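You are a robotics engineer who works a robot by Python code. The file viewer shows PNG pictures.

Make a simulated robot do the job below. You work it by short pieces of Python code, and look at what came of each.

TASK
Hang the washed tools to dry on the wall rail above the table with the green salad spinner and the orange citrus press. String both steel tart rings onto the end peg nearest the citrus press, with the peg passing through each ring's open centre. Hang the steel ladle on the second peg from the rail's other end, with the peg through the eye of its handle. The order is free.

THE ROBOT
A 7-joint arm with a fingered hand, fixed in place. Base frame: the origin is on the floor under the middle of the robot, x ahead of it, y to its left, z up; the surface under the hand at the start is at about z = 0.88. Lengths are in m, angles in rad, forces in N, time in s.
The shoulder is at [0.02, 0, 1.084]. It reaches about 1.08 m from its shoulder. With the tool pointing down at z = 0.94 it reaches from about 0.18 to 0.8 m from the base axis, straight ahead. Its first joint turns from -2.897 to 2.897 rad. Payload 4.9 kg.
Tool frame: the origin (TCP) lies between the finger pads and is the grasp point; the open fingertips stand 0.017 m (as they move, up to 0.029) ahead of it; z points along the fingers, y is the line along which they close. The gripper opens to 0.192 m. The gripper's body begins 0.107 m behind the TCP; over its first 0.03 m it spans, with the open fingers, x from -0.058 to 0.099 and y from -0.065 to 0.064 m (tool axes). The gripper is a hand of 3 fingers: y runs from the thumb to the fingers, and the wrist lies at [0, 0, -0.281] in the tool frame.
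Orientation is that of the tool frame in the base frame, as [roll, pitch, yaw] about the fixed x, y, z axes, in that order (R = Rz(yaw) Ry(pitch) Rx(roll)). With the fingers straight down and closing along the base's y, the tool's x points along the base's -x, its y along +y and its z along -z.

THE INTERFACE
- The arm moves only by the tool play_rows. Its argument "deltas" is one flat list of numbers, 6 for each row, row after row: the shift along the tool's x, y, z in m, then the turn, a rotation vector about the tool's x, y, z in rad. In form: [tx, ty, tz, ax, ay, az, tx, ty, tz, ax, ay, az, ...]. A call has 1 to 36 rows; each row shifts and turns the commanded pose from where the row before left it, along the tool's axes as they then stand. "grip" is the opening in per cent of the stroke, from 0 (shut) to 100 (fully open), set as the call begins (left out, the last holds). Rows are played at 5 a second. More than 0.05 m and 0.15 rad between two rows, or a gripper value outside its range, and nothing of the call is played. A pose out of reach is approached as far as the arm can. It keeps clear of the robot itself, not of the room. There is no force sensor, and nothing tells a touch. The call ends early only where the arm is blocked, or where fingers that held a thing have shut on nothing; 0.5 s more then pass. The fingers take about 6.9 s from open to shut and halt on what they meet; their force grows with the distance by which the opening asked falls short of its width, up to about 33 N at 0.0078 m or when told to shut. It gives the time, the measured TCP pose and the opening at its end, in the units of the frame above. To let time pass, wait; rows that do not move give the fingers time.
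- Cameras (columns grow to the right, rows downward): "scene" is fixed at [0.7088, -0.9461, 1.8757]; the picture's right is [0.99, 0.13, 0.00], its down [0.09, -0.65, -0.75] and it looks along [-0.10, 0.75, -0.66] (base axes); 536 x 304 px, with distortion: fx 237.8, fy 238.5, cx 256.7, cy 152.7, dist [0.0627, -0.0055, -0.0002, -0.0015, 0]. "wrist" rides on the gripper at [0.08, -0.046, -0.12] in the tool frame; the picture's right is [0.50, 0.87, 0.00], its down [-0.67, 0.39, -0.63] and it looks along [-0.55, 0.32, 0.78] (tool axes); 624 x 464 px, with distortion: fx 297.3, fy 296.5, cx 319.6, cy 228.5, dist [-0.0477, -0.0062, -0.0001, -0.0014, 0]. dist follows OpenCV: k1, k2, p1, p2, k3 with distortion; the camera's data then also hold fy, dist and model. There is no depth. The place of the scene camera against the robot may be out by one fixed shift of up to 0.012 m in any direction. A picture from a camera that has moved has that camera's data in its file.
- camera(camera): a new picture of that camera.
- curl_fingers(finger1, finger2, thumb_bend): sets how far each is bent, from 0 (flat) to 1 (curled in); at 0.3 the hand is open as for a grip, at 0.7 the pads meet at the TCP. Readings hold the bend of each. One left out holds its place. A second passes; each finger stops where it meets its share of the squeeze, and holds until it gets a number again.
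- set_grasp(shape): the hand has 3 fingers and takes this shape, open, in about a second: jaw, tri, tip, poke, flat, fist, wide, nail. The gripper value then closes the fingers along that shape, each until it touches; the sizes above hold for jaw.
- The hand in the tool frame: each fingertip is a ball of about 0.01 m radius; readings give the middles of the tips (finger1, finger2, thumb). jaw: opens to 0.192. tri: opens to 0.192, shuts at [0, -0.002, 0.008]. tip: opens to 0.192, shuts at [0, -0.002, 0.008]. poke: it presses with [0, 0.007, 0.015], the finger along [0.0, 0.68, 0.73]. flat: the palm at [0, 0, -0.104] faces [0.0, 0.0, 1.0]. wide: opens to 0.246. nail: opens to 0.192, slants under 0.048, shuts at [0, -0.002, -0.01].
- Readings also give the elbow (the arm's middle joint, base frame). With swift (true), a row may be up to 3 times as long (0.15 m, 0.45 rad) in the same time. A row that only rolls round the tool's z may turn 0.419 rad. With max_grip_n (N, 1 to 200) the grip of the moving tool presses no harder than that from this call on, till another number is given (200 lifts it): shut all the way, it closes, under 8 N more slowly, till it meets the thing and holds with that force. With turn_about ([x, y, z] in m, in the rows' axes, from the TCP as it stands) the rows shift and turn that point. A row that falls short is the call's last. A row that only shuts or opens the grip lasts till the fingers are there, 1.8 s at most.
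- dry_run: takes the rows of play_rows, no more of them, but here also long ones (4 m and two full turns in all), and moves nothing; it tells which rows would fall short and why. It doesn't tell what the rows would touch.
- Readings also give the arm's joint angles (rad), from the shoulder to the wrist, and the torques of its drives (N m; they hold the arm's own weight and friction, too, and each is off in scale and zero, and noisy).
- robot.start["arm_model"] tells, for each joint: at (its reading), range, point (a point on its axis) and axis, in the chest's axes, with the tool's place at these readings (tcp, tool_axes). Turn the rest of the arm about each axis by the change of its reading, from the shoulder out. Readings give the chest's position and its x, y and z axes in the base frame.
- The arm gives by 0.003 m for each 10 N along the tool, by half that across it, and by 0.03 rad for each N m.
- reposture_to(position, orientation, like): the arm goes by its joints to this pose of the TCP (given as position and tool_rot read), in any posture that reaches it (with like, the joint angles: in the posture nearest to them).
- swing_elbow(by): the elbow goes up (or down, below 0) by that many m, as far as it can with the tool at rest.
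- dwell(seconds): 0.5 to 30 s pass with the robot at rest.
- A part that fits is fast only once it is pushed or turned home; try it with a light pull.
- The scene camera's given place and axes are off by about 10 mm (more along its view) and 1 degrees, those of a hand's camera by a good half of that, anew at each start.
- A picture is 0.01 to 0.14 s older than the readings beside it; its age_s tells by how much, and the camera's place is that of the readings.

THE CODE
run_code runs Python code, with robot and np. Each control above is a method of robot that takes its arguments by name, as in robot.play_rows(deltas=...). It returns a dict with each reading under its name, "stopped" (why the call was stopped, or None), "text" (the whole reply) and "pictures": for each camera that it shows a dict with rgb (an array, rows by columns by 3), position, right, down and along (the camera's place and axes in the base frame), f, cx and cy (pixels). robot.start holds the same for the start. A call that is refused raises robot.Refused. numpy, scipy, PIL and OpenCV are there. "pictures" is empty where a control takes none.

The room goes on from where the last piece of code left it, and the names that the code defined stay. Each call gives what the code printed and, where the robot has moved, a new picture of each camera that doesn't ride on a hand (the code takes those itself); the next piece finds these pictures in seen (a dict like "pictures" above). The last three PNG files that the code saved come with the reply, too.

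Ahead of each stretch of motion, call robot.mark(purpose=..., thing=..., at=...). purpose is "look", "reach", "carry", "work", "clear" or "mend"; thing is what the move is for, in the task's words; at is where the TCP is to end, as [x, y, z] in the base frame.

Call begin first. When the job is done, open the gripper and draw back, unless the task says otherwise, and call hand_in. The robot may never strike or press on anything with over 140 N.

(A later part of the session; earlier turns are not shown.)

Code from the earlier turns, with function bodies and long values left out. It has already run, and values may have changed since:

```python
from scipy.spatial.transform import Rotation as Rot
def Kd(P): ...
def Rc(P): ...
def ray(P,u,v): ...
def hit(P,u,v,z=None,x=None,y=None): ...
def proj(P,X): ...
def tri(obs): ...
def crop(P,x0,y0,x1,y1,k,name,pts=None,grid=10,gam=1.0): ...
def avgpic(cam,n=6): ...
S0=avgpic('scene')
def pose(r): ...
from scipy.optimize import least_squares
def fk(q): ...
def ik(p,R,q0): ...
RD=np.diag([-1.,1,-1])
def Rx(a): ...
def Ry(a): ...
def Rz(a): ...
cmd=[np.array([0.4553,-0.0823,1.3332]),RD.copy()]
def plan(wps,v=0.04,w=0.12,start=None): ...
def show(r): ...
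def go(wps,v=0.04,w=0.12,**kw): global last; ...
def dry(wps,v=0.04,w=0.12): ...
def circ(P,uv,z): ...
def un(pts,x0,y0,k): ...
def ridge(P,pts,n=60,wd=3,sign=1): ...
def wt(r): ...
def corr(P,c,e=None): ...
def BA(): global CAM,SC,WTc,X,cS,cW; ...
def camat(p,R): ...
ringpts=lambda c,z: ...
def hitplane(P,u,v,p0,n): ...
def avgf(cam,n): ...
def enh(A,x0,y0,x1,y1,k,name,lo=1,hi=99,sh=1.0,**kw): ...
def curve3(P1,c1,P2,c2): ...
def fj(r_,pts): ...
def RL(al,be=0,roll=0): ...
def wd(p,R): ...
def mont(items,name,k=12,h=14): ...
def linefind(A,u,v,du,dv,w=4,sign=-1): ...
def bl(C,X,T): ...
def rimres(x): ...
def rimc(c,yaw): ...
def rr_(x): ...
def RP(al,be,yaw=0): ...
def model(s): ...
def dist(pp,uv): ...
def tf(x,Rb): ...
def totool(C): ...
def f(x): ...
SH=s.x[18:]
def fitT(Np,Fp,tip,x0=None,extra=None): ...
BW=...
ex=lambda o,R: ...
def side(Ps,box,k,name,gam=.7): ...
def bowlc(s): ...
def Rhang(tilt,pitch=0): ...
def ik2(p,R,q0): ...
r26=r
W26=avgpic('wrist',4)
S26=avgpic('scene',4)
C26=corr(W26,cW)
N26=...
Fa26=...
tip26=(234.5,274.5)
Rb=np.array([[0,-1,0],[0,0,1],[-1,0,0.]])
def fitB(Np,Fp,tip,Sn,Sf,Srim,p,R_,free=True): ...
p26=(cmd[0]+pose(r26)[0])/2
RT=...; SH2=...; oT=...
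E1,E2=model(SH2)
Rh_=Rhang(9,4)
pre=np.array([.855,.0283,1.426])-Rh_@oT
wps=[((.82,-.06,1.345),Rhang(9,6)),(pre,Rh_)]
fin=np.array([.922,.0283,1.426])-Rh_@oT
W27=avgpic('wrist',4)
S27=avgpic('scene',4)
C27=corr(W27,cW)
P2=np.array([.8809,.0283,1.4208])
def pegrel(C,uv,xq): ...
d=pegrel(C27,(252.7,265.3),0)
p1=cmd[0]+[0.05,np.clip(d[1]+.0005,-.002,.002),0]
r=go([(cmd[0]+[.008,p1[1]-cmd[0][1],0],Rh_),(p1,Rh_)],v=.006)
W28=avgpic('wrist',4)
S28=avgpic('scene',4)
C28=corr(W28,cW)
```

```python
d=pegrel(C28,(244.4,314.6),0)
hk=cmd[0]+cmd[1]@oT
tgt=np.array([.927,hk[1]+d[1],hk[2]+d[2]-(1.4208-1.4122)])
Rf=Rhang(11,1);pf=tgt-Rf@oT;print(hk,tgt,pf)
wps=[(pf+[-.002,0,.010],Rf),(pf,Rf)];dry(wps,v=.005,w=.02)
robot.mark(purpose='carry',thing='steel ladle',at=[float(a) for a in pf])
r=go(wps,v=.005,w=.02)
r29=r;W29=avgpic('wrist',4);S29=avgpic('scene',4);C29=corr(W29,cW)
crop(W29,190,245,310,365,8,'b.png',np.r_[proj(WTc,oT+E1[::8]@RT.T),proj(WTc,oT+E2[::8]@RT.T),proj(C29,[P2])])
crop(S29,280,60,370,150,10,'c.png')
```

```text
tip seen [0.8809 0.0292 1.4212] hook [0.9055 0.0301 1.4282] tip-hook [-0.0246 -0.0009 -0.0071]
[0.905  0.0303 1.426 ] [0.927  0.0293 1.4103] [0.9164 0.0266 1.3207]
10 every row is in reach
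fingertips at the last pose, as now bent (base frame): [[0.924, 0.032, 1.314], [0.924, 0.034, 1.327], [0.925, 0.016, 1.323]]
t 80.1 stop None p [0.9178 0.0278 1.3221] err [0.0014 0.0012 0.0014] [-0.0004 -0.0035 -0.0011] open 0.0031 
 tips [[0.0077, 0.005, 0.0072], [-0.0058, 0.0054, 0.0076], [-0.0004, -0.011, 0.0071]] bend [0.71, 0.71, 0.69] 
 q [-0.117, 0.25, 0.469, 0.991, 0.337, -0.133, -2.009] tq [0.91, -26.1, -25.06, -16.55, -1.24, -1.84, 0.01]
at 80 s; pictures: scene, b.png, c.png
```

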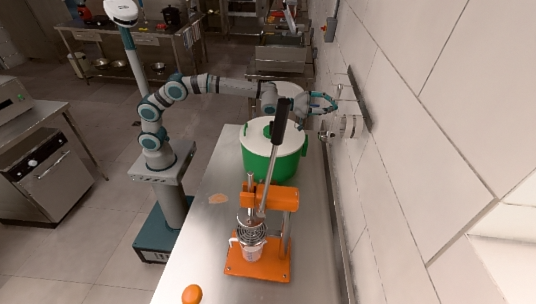

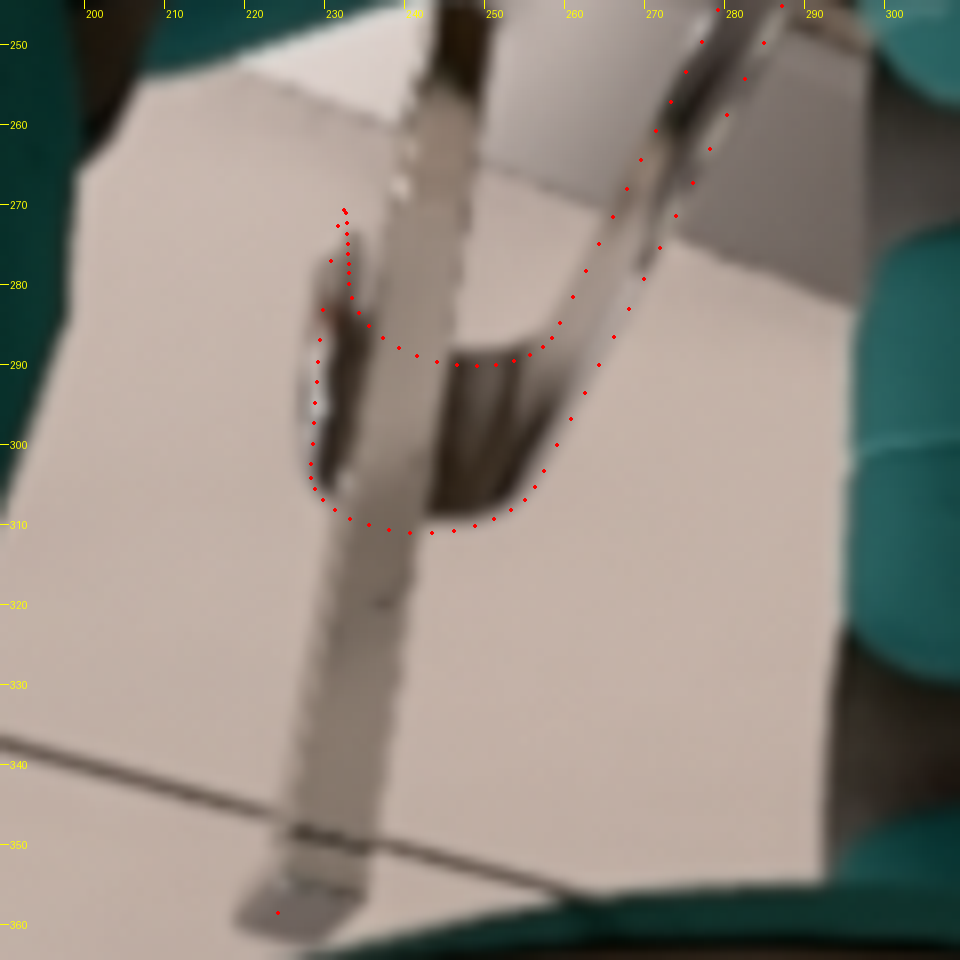

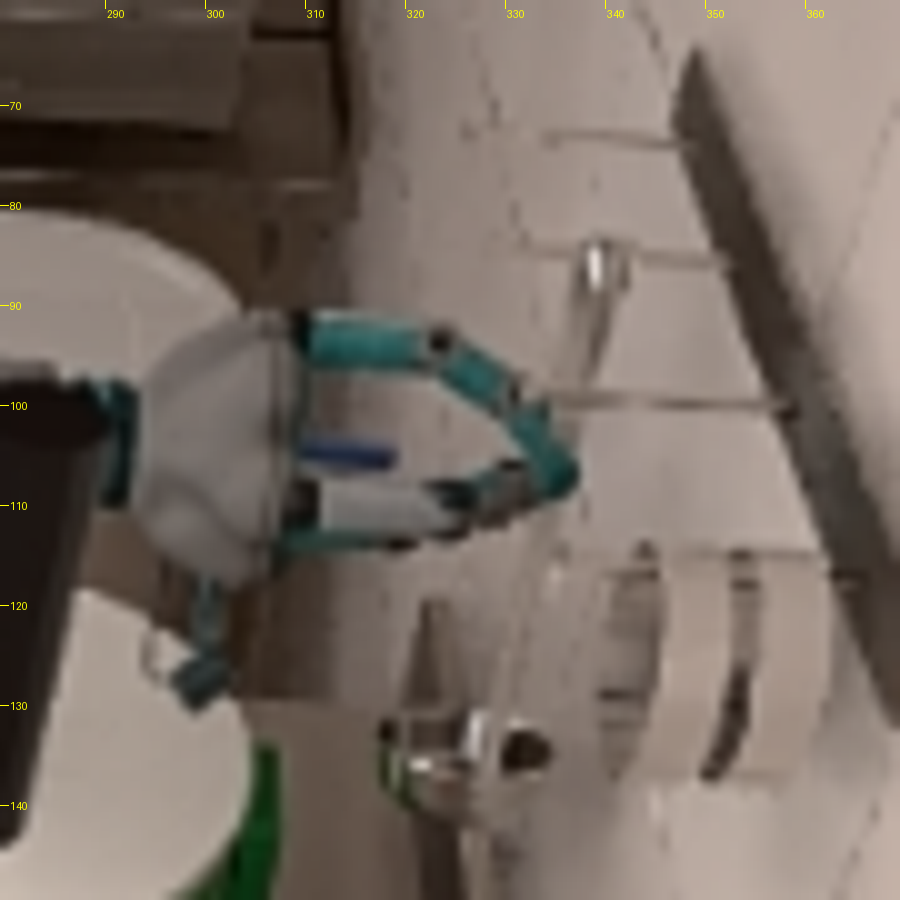

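```python
robot.mark(purpose='clear',thing='steel ladle',at=[0.76,0.02,1.40])
r=go([(cmd[0].copy(),Rf)],grip=30)
_=avgpic('wrist',5)
r30=r;W30=avgpic('wrist',1);S30=avgpic('scene',1)
crop(W30,0,0,624,464,2,'a.png',grid=50)
crop(S30,280,60,370,150,10,'c.png')
```

```text
t 81.4 stop None p [0.9177 0.0278 1.3225] err [0.0013 0.0012 0.0018] [-0.0014 -0.0037 -0.0001] open 0.0583 
 tips [[0.0336, 0.0185, 0.0077], [-0.0337, 0.0203, 0.0076], [-0.0003, -0.0384, 0.0068]] bend [0.58, 0.58, 0.58] 
 q [-0.117, 0.251, 0.469, 0.991, 0.337, -0.133, -2.011] tq [0.98, -25.11, -23.95, -15.78, -1.2, -1.47, 0.04]
at 81 s; pictures: scene, a.png, c.png
```

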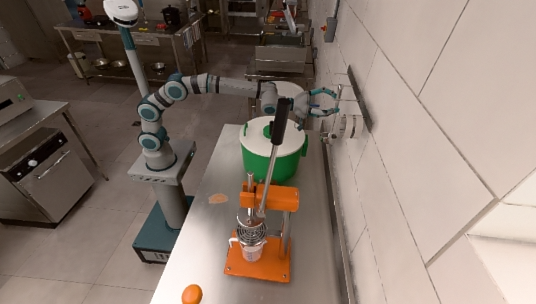

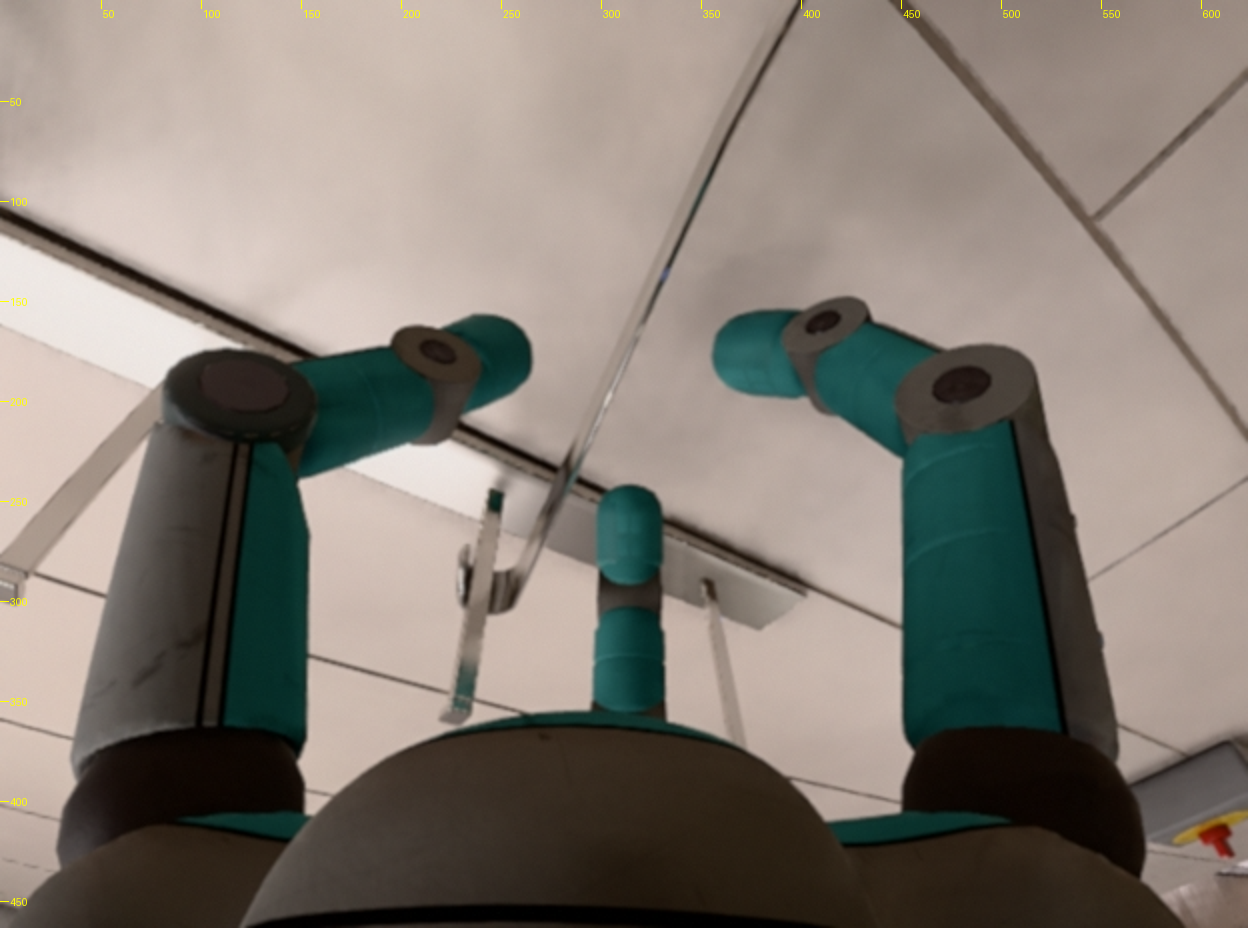

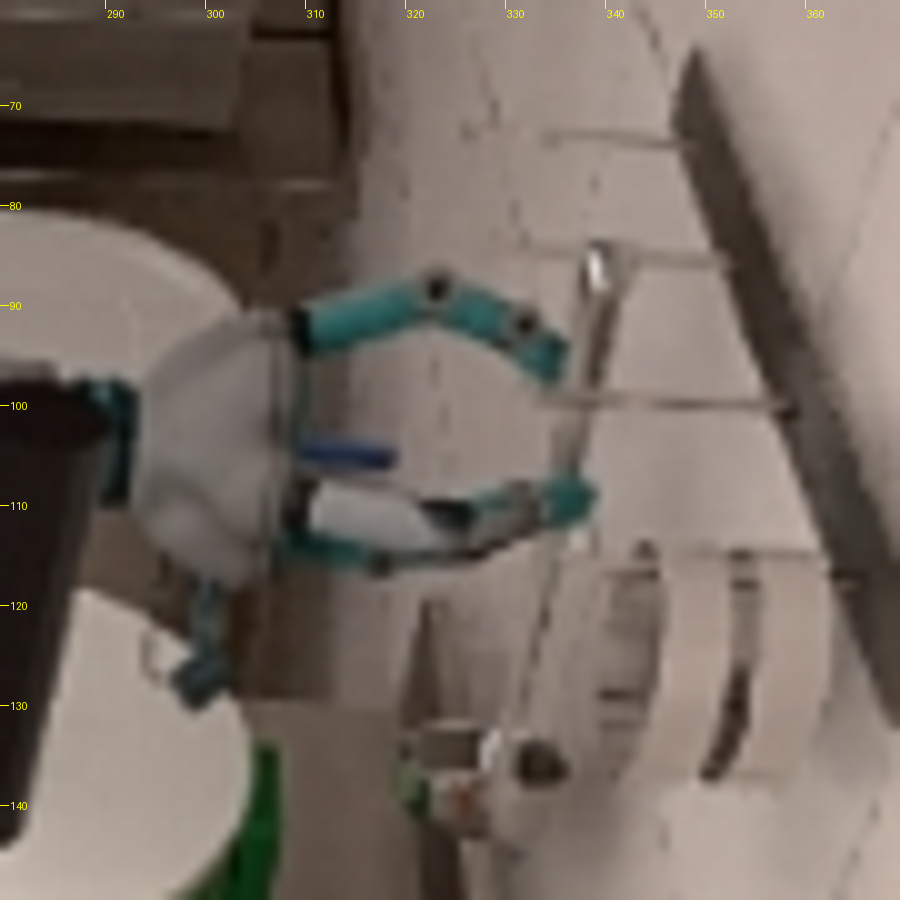

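```python
wps=[((0.86,0.023,1.325),Rf),((0.74,0.0,1.41),Ry(6)@Rf)]
dry(wps,v=.025)
robot.mark(purpose='clear',thing='steel ladle',at=[0.74,0.0,1.41])
r=go(wps,v=.025,grip=70)
_=avgpic('wrist',4)
W31=avgpic('wrist',1);S31=avgpic('scene',3);W32=avgpic('wrist',1)
print(np.abs(W31['rgb'].astype(float)-W32['rgb']).max())
crop(W32,0,0,624,464,2,'a.png',grid=50)
crop(S31,295,60,385,150,10,'c.png')
side([S0,S31],(170,85,345,304),4,'b.png',gam=1)
```

```text
11 would fall short: row 9, 10 (row 9: the arm can't take that pose from this posture; short by 0.017 m and 0.017 rad; another posture of the arm reaches the last pose)
fingertips at the last pose, as now bent (base frame): [[0.743, 0.016, 1.376], [0.751, 0.024, 1.441], [0.751, -0.037, 1.414]]
t 84.0 stop None p [0.7719 0.0088 1.3756] err [ 0.0319  0.0088 -0.0344] [-0.0007 -0.0391  0.0023] open 0.1331 
 tips [[0.0661, 0.0382, 0.0079], [-0.0673, 0.0382, 0.0078], [-0.0003, -0.0766, 0.0076]] bend [0.42, 0.42, 0.43] 
 q [-0.089, 0.068, -0.084, 1.689, 0.653, -0.024, -2.323] tq [1.05, -16.99, -17.13, -15.91, -1.05, -1.07, 0.08]
8.0
at 84 s; pictures: scene, a.png, c.png, b.png
```

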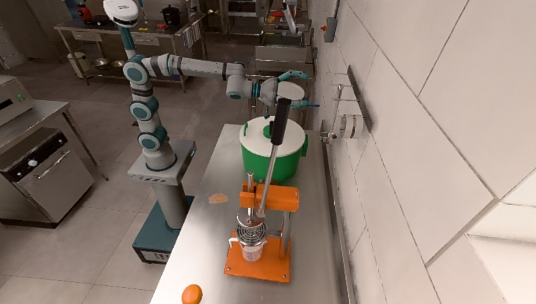

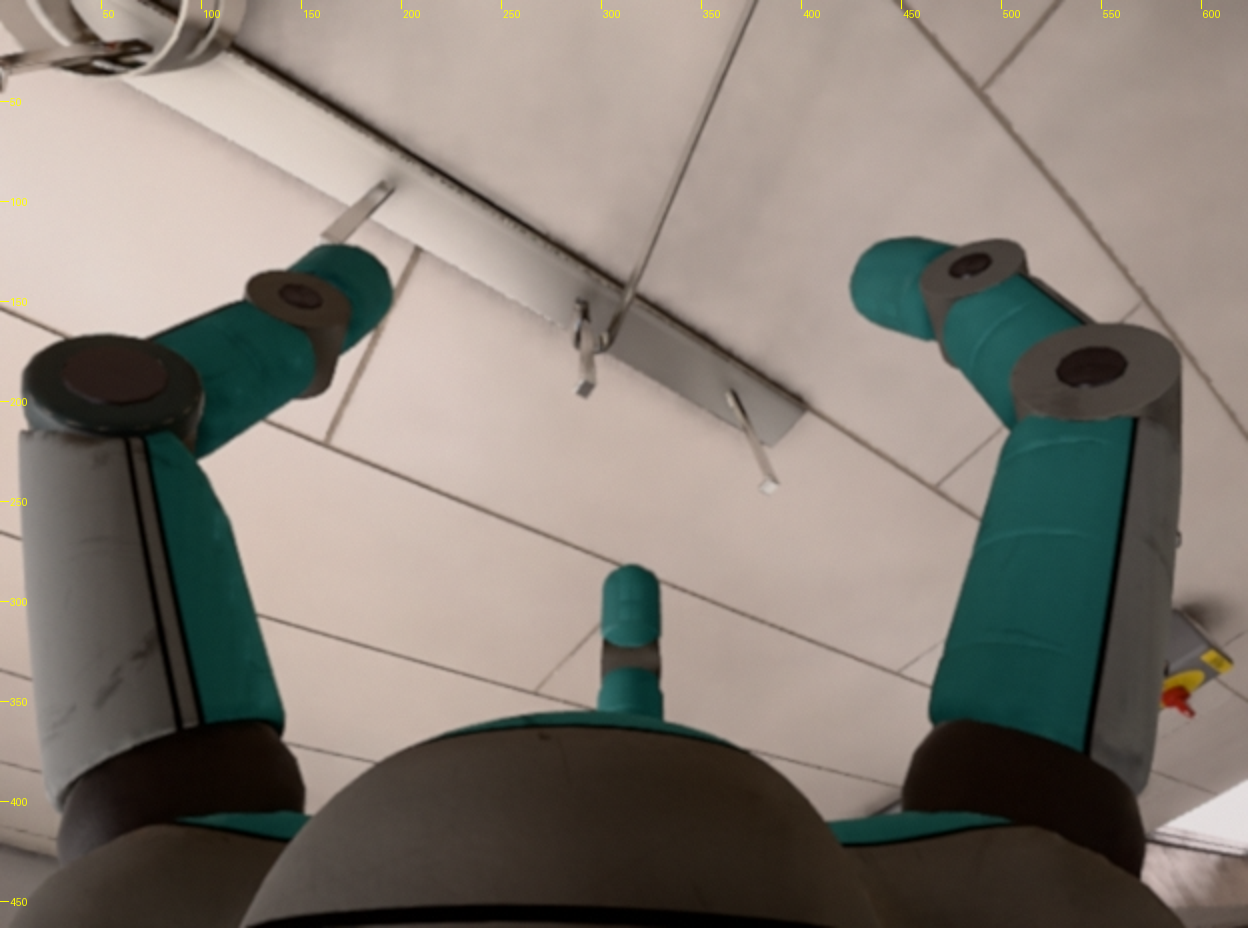

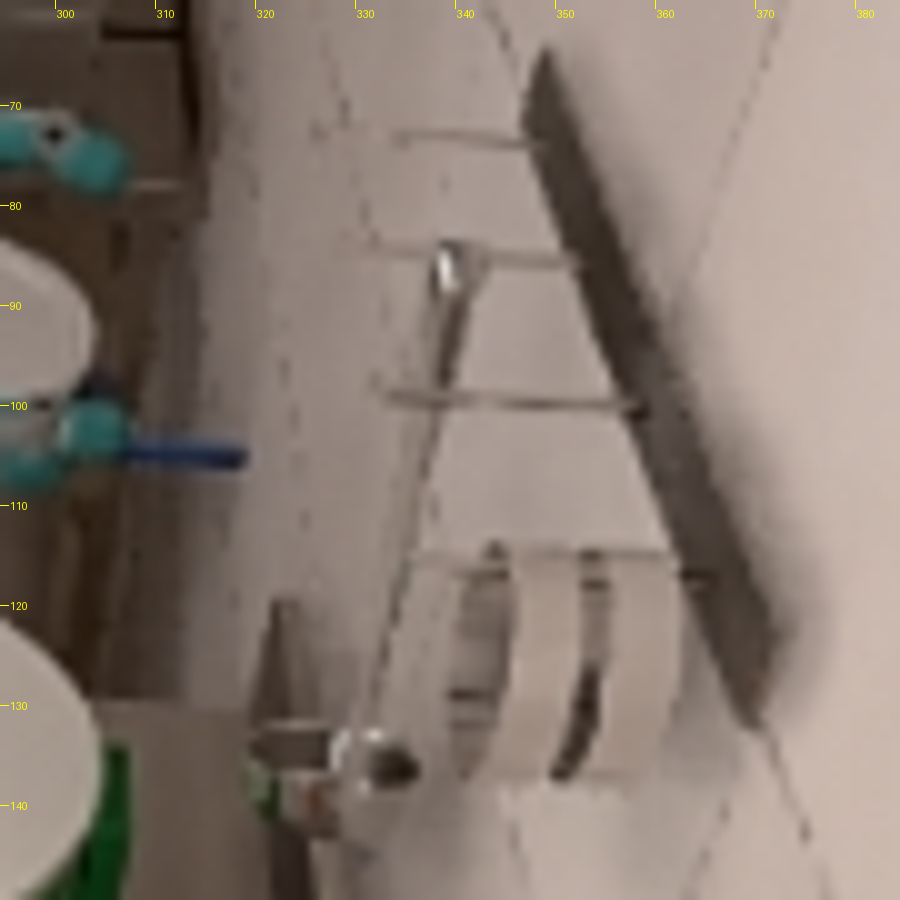

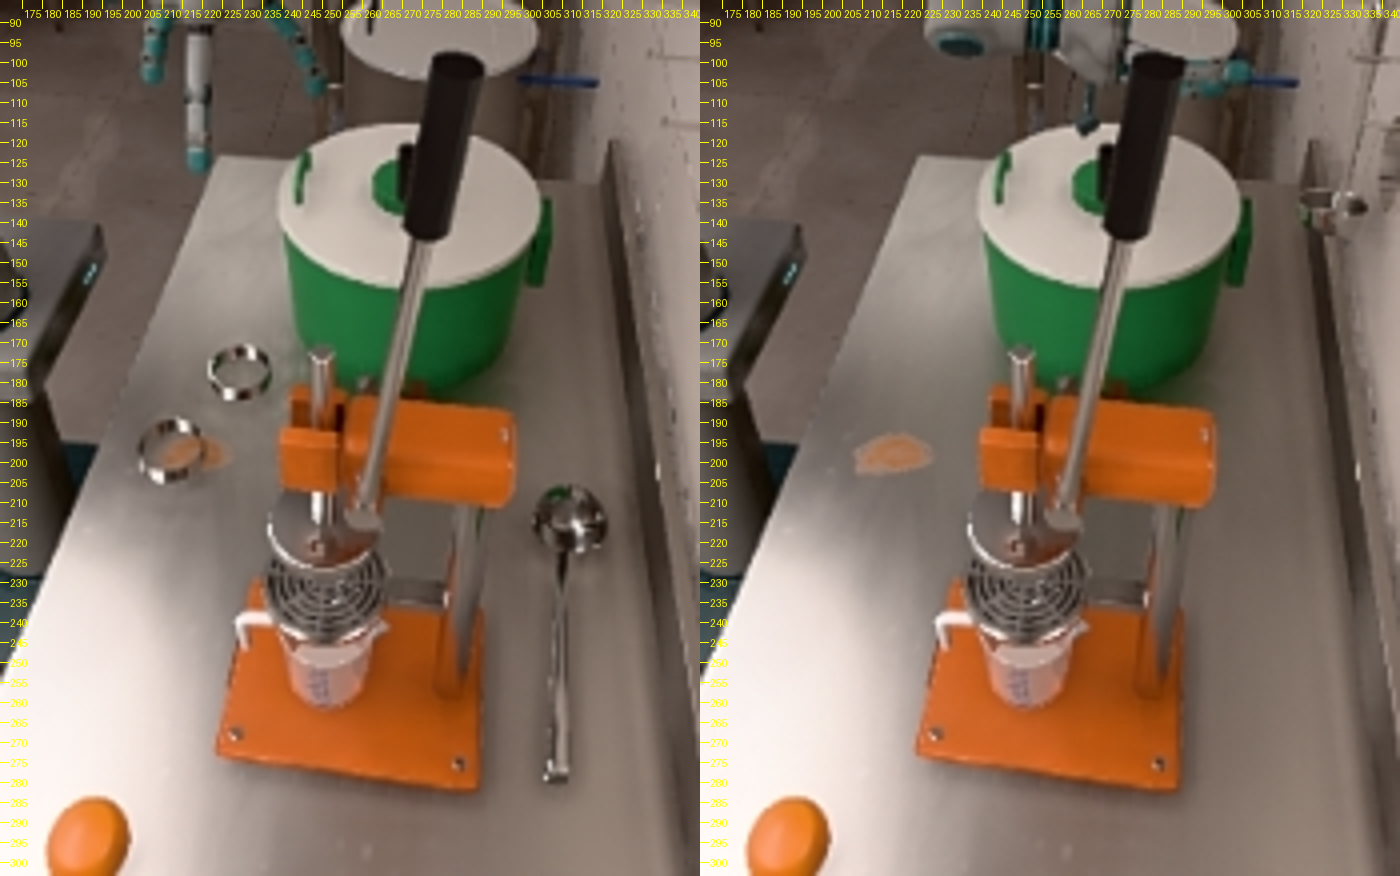

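Request:
hand_in()

```text
Handed in.
```

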